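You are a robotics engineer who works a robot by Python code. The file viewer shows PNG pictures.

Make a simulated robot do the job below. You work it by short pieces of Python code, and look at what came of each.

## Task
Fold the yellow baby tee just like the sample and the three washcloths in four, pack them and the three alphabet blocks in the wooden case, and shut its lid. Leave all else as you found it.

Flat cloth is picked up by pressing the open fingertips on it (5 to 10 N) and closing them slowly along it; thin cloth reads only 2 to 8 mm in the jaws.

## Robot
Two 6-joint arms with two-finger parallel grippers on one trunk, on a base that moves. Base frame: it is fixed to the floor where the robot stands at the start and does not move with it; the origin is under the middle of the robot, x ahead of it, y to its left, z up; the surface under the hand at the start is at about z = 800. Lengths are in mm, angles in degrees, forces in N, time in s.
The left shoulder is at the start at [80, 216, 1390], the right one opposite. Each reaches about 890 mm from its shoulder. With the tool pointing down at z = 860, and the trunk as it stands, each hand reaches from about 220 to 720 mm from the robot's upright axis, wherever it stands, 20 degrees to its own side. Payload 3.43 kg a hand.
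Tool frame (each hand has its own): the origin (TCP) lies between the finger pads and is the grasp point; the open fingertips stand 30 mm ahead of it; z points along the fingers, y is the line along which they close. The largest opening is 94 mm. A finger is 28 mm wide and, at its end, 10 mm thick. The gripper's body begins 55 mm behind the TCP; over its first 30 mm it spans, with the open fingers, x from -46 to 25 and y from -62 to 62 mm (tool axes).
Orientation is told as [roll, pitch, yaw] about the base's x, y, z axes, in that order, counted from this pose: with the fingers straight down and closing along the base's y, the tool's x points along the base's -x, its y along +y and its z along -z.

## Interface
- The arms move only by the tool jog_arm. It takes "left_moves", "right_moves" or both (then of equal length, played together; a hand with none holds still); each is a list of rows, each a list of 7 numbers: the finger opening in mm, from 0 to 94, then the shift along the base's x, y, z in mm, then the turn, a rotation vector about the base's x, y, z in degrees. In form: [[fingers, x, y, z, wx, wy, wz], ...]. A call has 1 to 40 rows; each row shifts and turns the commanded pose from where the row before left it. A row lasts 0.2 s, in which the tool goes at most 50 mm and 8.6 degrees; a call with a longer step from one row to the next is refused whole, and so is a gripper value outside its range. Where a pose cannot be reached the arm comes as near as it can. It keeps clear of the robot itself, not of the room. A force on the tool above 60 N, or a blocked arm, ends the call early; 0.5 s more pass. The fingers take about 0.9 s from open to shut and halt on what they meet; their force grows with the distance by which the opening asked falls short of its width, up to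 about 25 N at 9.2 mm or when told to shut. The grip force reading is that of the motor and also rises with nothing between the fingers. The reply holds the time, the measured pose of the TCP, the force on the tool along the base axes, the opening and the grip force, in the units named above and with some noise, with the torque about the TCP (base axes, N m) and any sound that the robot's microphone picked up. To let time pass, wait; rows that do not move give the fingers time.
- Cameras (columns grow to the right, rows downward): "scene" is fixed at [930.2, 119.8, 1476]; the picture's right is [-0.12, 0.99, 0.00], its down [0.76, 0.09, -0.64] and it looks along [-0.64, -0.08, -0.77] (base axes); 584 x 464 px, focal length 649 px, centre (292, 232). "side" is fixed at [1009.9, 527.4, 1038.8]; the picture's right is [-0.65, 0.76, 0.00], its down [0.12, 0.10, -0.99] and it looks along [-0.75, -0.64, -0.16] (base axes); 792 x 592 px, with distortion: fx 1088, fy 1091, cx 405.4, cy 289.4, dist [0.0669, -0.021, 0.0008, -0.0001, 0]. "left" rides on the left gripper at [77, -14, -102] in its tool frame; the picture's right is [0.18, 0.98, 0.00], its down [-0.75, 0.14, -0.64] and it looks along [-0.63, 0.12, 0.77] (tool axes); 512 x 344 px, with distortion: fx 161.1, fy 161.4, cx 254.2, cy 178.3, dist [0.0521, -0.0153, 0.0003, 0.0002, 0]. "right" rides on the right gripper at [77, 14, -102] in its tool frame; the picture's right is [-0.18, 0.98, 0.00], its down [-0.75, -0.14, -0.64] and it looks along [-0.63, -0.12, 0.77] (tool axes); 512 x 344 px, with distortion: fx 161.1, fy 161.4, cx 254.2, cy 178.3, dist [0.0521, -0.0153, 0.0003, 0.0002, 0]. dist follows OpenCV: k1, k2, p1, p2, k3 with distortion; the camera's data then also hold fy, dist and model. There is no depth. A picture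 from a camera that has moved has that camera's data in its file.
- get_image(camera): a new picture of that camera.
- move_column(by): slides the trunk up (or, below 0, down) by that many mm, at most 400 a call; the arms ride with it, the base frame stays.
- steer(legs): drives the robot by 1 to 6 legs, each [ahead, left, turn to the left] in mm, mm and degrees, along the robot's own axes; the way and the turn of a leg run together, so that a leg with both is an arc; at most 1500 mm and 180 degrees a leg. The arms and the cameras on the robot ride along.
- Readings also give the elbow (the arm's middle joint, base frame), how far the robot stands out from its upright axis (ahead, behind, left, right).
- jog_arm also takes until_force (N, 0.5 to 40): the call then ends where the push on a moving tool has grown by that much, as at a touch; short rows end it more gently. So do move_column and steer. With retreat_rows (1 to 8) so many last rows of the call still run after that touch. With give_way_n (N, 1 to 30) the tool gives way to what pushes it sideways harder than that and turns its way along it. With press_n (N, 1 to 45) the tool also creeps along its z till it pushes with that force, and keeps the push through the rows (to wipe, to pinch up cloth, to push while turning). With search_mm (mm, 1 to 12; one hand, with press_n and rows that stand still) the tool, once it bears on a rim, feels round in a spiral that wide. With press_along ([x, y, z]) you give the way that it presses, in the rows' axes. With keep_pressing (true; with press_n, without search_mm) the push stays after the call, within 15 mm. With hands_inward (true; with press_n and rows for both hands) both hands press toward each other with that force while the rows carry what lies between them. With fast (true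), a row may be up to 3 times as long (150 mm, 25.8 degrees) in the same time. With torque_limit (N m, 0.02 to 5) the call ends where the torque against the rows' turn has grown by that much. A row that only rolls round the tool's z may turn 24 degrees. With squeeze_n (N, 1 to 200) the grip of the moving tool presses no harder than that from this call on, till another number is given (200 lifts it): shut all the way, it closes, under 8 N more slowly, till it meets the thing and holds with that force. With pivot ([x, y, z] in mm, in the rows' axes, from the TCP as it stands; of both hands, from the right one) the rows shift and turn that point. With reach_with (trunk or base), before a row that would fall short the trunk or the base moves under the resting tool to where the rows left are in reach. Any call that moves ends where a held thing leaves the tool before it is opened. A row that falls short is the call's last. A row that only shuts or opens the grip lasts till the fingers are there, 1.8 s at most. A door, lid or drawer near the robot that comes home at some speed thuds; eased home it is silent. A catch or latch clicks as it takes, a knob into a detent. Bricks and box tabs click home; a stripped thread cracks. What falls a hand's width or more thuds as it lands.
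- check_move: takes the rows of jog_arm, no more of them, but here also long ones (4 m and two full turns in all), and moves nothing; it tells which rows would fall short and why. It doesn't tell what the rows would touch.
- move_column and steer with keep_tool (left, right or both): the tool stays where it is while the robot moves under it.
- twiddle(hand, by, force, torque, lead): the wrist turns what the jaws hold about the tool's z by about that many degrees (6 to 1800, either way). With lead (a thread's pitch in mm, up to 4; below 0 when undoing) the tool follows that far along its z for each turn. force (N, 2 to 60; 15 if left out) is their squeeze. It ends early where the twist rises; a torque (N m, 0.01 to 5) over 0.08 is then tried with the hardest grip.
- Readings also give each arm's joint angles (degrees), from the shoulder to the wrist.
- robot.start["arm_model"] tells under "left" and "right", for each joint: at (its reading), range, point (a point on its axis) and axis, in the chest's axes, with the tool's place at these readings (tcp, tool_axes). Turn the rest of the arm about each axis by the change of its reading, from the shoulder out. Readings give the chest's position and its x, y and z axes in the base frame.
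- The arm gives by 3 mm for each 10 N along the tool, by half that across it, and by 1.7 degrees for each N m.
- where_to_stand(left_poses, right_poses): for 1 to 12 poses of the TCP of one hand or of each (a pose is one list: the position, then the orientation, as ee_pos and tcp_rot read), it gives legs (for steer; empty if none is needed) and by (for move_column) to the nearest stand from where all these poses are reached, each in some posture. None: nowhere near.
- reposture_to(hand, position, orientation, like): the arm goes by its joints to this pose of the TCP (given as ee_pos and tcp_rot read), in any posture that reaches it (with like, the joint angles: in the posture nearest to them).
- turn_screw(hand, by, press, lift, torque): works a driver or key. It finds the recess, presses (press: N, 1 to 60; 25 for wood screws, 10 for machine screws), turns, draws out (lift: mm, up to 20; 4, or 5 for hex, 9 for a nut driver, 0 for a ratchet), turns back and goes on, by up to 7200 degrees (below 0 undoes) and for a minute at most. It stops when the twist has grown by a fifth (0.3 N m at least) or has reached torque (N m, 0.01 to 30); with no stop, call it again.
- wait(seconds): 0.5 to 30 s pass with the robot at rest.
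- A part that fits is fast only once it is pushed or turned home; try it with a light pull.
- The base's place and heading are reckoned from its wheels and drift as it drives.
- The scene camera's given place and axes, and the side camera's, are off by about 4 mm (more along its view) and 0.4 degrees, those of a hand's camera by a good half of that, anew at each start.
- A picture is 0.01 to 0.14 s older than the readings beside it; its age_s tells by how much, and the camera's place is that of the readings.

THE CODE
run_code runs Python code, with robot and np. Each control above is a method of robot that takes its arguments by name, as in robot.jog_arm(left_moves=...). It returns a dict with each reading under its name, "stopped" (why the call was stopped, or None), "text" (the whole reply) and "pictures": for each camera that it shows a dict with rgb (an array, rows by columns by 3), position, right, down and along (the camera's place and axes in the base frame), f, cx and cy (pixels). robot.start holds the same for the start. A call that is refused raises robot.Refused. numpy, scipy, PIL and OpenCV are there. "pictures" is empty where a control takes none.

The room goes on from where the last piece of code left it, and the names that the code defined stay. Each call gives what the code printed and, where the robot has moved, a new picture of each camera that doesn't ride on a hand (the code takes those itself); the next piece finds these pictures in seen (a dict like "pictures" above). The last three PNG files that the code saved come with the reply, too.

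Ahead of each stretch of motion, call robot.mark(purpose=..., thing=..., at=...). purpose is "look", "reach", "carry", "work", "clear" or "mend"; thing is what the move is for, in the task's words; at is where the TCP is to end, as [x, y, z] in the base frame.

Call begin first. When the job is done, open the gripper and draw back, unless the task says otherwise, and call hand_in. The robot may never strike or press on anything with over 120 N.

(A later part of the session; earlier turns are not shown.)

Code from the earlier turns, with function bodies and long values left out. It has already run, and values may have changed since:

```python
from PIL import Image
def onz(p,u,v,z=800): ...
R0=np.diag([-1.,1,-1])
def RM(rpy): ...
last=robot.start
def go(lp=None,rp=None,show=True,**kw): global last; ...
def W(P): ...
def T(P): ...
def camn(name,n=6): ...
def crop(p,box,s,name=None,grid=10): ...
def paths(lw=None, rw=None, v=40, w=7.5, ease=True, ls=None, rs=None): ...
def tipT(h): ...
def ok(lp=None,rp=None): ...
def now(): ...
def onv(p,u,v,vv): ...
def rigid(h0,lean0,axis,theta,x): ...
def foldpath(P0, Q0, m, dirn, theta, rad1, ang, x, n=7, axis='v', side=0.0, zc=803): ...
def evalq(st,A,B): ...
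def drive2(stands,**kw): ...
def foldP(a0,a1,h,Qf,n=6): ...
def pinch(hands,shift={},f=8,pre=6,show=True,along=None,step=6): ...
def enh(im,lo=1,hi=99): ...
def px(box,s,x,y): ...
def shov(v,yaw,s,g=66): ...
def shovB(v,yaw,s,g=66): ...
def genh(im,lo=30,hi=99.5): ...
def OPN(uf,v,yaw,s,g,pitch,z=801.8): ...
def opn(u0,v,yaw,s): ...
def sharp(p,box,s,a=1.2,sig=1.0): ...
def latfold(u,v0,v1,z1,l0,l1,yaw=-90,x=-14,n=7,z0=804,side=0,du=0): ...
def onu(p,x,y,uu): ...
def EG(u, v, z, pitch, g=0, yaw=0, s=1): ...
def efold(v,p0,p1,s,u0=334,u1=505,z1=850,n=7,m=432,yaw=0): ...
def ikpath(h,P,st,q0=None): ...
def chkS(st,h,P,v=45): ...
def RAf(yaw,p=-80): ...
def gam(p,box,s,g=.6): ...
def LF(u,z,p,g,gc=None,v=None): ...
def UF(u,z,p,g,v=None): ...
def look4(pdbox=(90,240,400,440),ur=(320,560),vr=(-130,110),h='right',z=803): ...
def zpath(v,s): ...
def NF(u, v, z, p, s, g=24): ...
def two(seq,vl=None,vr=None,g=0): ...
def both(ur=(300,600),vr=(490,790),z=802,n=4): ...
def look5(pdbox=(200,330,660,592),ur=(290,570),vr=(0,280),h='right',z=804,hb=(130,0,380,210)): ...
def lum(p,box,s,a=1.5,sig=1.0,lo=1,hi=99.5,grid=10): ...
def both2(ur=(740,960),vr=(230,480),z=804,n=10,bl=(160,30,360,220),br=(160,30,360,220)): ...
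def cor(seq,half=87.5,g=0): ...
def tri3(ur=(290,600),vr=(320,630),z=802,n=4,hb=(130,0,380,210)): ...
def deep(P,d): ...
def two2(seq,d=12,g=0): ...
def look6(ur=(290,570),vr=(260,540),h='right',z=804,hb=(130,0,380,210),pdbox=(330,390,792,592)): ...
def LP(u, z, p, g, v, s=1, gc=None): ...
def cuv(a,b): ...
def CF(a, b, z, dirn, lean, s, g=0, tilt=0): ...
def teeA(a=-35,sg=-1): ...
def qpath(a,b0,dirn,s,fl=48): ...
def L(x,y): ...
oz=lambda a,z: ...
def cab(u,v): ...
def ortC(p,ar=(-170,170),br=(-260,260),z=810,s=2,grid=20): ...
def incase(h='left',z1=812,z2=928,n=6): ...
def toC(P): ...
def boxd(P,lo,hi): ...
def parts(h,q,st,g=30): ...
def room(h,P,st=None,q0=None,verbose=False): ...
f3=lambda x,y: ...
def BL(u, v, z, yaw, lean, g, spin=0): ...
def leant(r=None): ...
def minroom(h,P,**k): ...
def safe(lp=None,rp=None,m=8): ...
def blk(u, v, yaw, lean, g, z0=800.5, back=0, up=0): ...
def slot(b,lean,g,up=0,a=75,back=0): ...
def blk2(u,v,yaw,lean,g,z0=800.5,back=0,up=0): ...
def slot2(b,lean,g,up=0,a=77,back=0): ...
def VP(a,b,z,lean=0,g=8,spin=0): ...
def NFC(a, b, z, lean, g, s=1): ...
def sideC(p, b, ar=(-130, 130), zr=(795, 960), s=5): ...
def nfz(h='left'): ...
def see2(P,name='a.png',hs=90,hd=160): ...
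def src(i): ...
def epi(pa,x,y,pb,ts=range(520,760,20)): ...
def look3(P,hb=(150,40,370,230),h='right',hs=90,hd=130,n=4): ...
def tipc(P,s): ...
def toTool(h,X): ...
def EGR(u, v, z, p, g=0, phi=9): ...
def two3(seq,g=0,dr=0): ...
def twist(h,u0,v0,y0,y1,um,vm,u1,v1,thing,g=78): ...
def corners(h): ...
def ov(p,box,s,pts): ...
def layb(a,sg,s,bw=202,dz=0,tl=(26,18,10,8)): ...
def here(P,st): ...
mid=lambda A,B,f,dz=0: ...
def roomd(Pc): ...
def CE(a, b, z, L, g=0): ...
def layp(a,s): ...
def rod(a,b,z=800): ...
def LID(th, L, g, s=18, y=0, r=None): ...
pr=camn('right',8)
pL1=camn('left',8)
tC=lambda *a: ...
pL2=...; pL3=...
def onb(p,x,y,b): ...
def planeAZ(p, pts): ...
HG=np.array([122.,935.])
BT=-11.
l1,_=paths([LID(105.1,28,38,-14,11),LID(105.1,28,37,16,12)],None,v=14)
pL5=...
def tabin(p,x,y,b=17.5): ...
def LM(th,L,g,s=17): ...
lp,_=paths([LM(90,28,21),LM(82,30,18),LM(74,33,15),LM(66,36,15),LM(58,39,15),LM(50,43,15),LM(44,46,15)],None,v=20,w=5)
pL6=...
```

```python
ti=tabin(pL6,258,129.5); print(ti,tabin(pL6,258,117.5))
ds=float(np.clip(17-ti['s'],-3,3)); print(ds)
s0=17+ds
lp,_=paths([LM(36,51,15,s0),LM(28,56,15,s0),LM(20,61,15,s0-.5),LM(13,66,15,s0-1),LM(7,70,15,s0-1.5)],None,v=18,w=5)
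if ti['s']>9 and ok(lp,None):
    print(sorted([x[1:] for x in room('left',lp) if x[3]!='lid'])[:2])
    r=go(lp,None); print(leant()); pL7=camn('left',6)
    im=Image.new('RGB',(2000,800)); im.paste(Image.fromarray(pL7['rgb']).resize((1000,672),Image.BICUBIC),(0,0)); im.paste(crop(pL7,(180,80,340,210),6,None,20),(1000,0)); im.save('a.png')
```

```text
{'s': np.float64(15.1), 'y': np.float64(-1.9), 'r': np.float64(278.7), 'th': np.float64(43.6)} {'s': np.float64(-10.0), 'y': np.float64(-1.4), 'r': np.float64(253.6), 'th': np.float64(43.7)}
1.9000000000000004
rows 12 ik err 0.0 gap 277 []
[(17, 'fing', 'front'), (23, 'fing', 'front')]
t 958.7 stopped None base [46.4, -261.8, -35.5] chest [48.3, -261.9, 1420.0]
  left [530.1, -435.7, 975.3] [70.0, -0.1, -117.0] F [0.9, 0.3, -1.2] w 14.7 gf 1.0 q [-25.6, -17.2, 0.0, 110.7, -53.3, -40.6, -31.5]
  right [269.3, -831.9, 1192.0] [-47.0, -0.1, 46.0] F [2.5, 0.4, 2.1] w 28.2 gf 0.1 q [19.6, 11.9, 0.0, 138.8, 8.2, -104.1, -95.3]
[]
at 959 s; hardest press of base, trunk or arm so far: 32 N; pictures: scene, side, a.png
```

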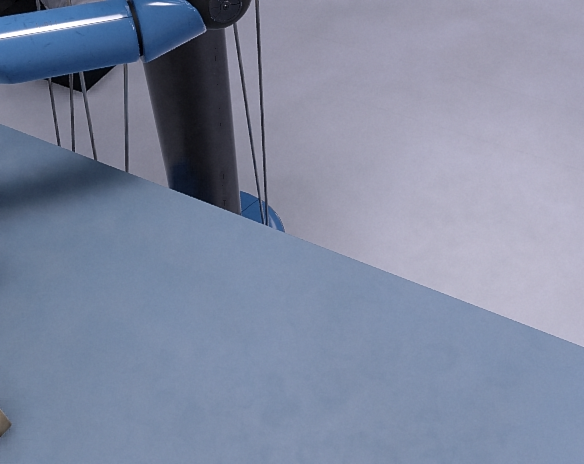

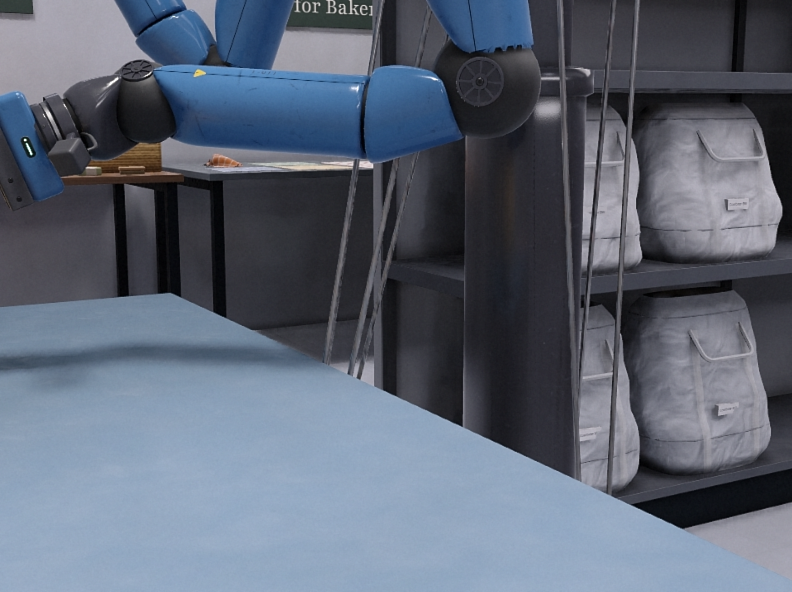

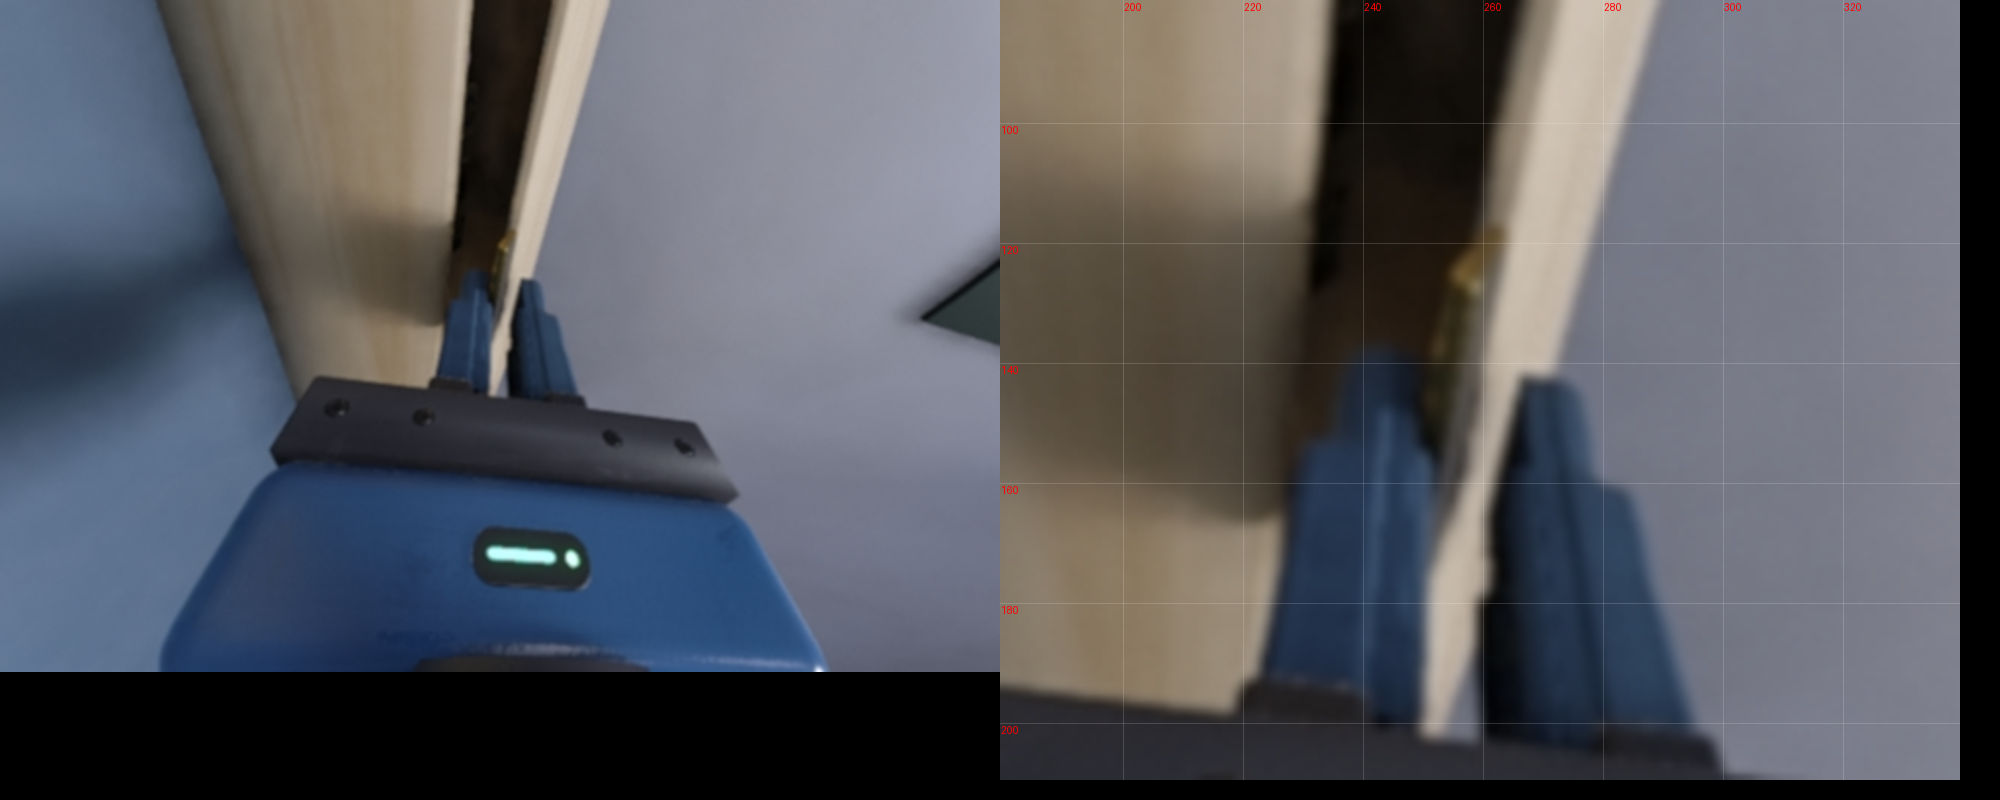

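```python
print(tabin(pL7,257,127))
lp,_=paths([LM(3,72,15,16.5),LM(0,73,15,16),LM(-3.5,73,15,16)],None,v=6,w=3)
if ok(lp,None):
    r=go(lp,None,until_force=8); print(leant(),np.round(toC(W(tipT('left'))[None]),1)); print(r['text'][:900]); pL8=camn('left',8)
    im=Image.new('RGB',(2000,800)); im.paste(Image.fromarray(pL8['rgb']).resize((1000,672),Image.BICUBIC),(0,0)); im.paste(crop(pL8,(180,80,340,210),6,None,20),(1000,0)); im.save('a.png')
```

```text
{'s': np.float64(11.5), 'y': np.float64(-2.5), 'r': np.float64(275.1), 'th': np.float64(6.6)}
rows 10 ik err 0.0 gap 277 []
t 961.0 stopped stopped in row 9 (left hand): the force on the tool changed by as much as was asked; the commanded pose now lies on the row's line, as far along as the tool got base [46.5, -261.8, -35.5] chest [48.2, -261.8, 1420.0]
  left [527.6, -435.1, 943.3] [73.3, 0.1, -116.6] F [1.6, 0.6, 0.9] w 14.7 gf 1.0 q [-26.9, -16.9, 0.0, 102.7, -67.6, -37.0, -15.9]
  right [269.3, -831.9, 1191.9] [-47.0, -0.1, 46.0] F [1.3, 1.6, 2.2] w 28.2 gf 0.0 q [19.6, 11.9, 0.0, 138.8, 8.2, -104.1, -95.3]
[] [[-141.6  -11.4  934.7]]
t: 961.0
left_ee_pos: [527.6, -435.1, 943.3]
left_tcp_rot: [73.3, 0.1, -116.6]
left_wrist_force: [1.6, 0.6, 0.9]
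left_moment: [-0.24, -0.4, 0.09]
left_grip_width: 14.7
left_gripper_force: 1.0
left_joint angles: [-26.9, -16.9, 0.0, 102.7, -67.6, -37.0, -15.9]
left_elbow: [205.0, -70.0, 1063.0]
right_ee_pos: [269.3, -831.9, 1191.9]
right_tcp_rot: [-47.0, -0.1, 46.0]
right_wrist_force: [1.3, 1.6, 2.2]
right_moment: [0.18, 0.49, -0.27]
right_grip_width: 28.2
right_gripper_force: 0.0
right_joint angles: [19.6, 11.9, 0.0, 138.8, 8.2, -104.1, -95.3]
right_elbow: [53.0, -575.0, 1073.0]
left joints allow a turn about the tool's z of: [150.0, -190.0]
trunk travel left (down, up): [-752.0, 88.0]
robot x, y, heading: [46.5, -261.8, -35.5]
stands out: [550.0, 390.0, 380.0, 430.0]
chest position: [48.2, -261.8, 1420.0]
chest axes: [[0.817, -0.5767, -0.0001], [0.5767, 0.817, 0.0], [0.0001, -0.0001, 1.0
at 961 s; hardest press of base, trunk or arm so far: 32 N; pictures: scene, side, a.png
```

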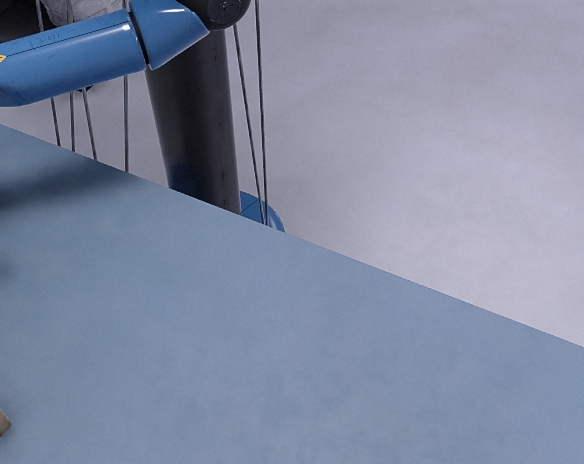

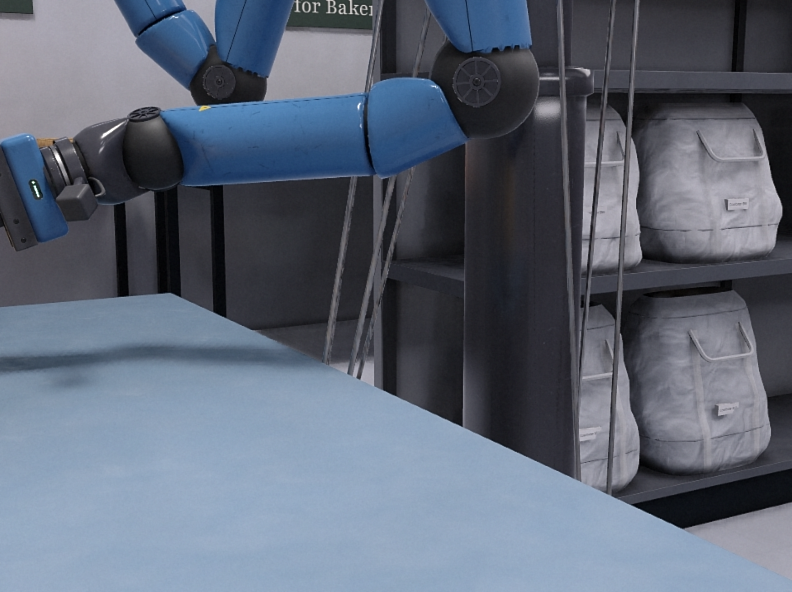

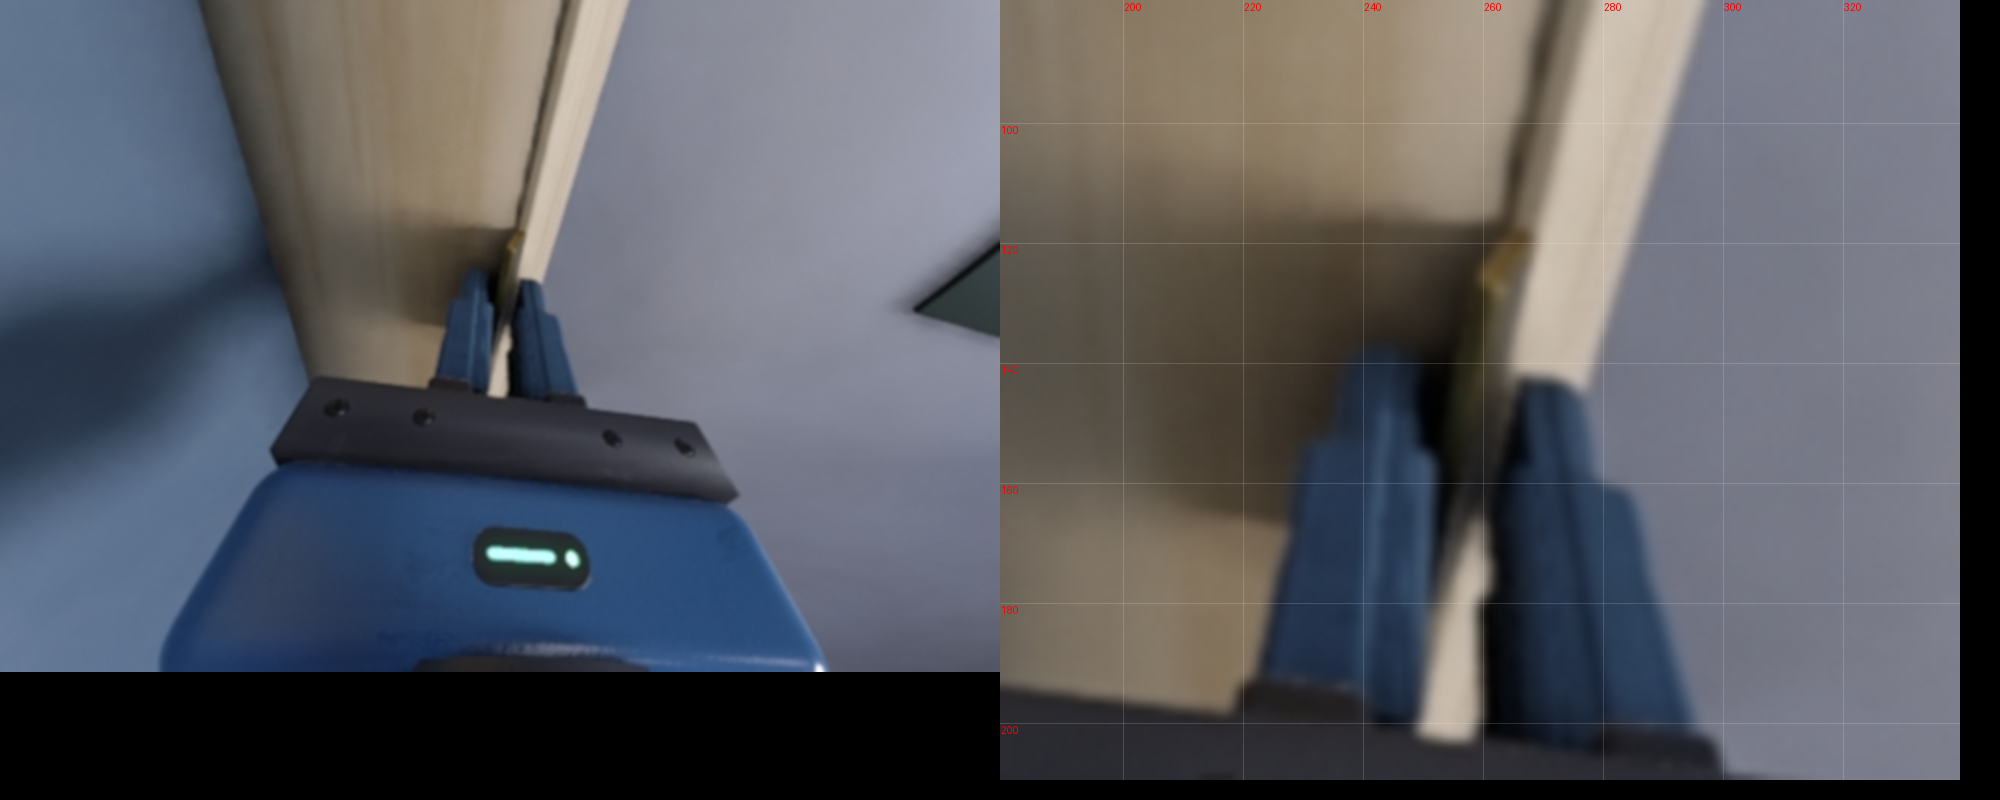

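```python
print(r['text'][900:]); print(tabin(pL8,261.5,127))
LA=[CF(-146,BT,937,0,73,-1,32),CF(-185,BT,946,0,72,-1,44),CF(-235,BT+25,985,0,64,-1,56),CF(-250,BT+60,1040,-6,54,-1,60)]
l1,_=paths(LA[:2],None,v=18); l2,_=paths(LA[2:],None,v=32,ls=LA[1])
if ok(l1+l2,None):
    robot.mark(purpose='clear',thing='lid of the wooden case',at=LA[-1][0].tolist())
    go(l1+l2,None); print(leant()); pL9=camn('left',12); pr=camn('right',6)
    im=Image.new('RGB',(2060,1750)); im.paste(Image.fromarray(pL9['rgb']).resize((1536,1032),Image.BICUBIC),(0,0)); im.paste(Image.fromarray(pr['rgb']).resize((1024,688),Image.BICUBIC),(0,1050)); im.paste(crop(pL8,(230,0,330,130),5,None,0),(1100,1050)); im.save('a.png')
```

```text
]]
hardest press of base, trunk or arm so far: 32 N
stops so far: 1
stopped in row 9 (left hand): the force on the tool changed by as much as was asked; the commanded pose now lies on the row's line, as far along as the tool got
{'s': np.float64(11.0), 'y': np.float64(1.0), 'r': np.float64(273.8), 'th': np.float64(0.8)}
rows 10 ik err 0.0 gap 259 []
t 963.5 stopped None base [46.4, -261.8, -35.5] chest [48.3, -262.1, 1420.0]
  left [461.9, -331.7, 1056.9] [53.9, -0.2, -122.6] F [1.3, 0.0, -1.3] w 58.8 gf 0.0 q [-17.2, -33.8, 0.0, 144.8, -18.3, -60.1, -68.5]
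  right [269.3, -832.0, 1191.8] [-47.0, -0.1, 46.0] F [-0.1, -0.3, 1.7] w 28.2 gf 0.1 q [19.6, 11.9, 0.0, 138.9, 8.2, -104.1, -95.3]
[]
at 963 s; hardest press of base, trunk or arm so far: 32 N; pictures: scene, side
```

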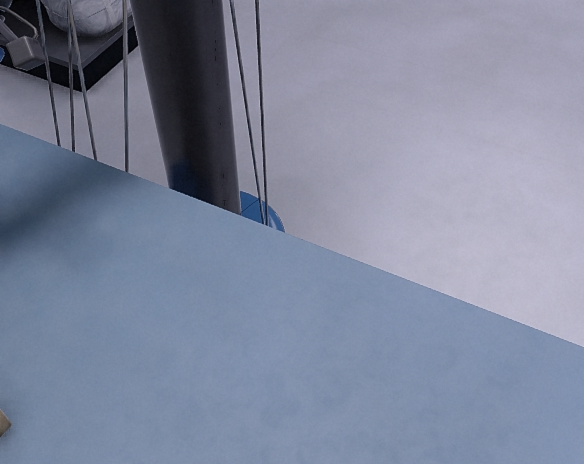

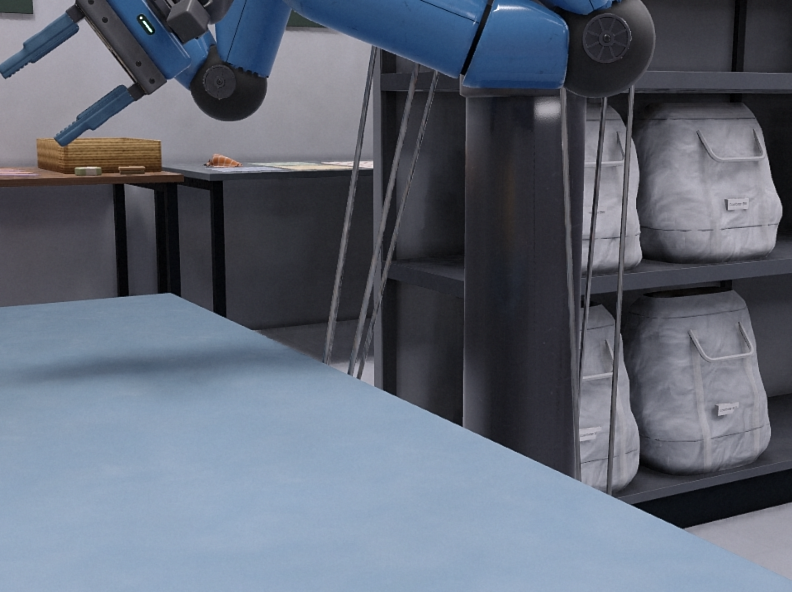

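```python
pL9=camn('left',12); pr=camn('right',6)
Image.fromarray(pL9['rgb']).resize((1536,1032),Image.BICUBIC).save('f1.png')
im=Image.new('RGB',(1600,700)); im.paste(Image.fromarray(pr['rgb']).resize((1024,688),Image.BICUBIC),(0,0)); im.paste(crop(pL8,(230,0,330,130),5,None,0),(1060,0)); im.save('f2.png'); now()
```

```text
UTC 05 14:51
at 963 s; hardest press of base, trunk or arm so far: 32 N; pictures: f1.png, f2.png
```

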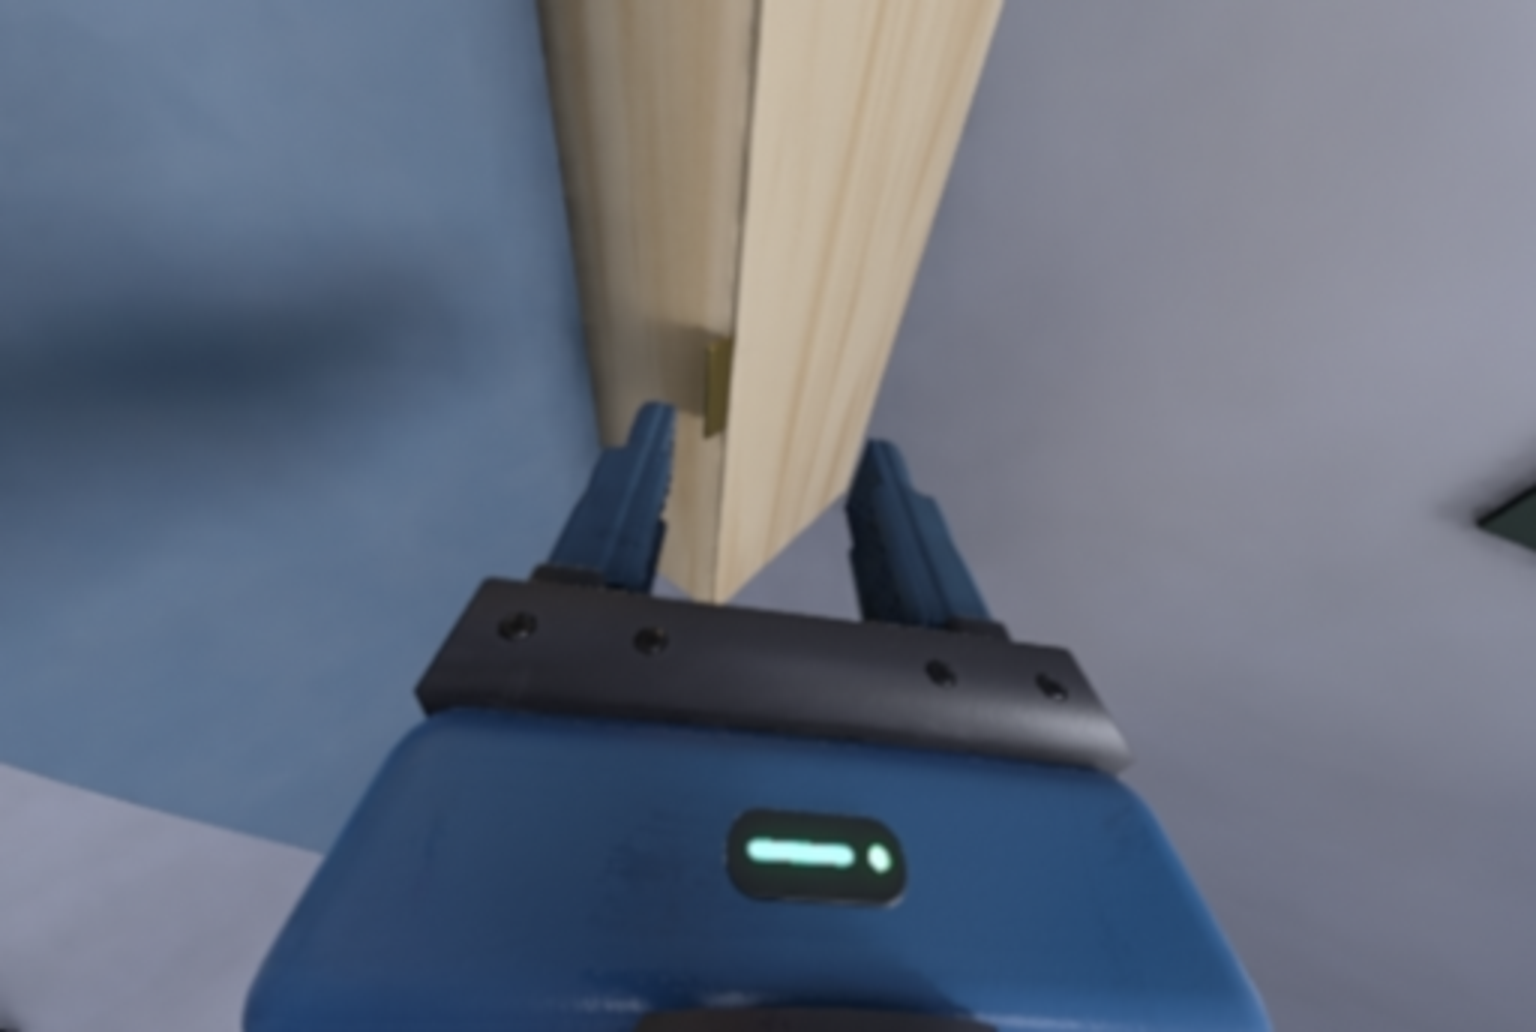

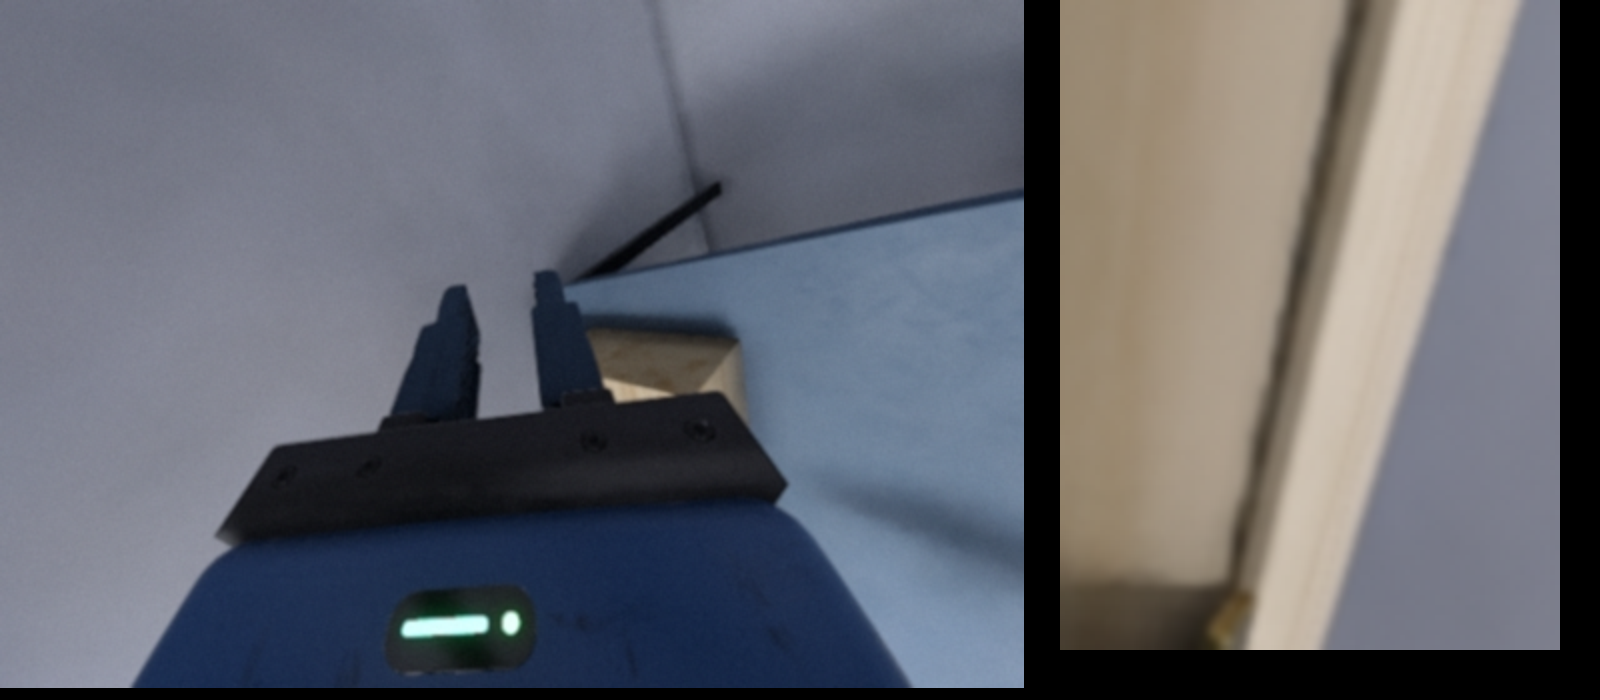

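Request:
hand_in()

```text
Handed in.
```

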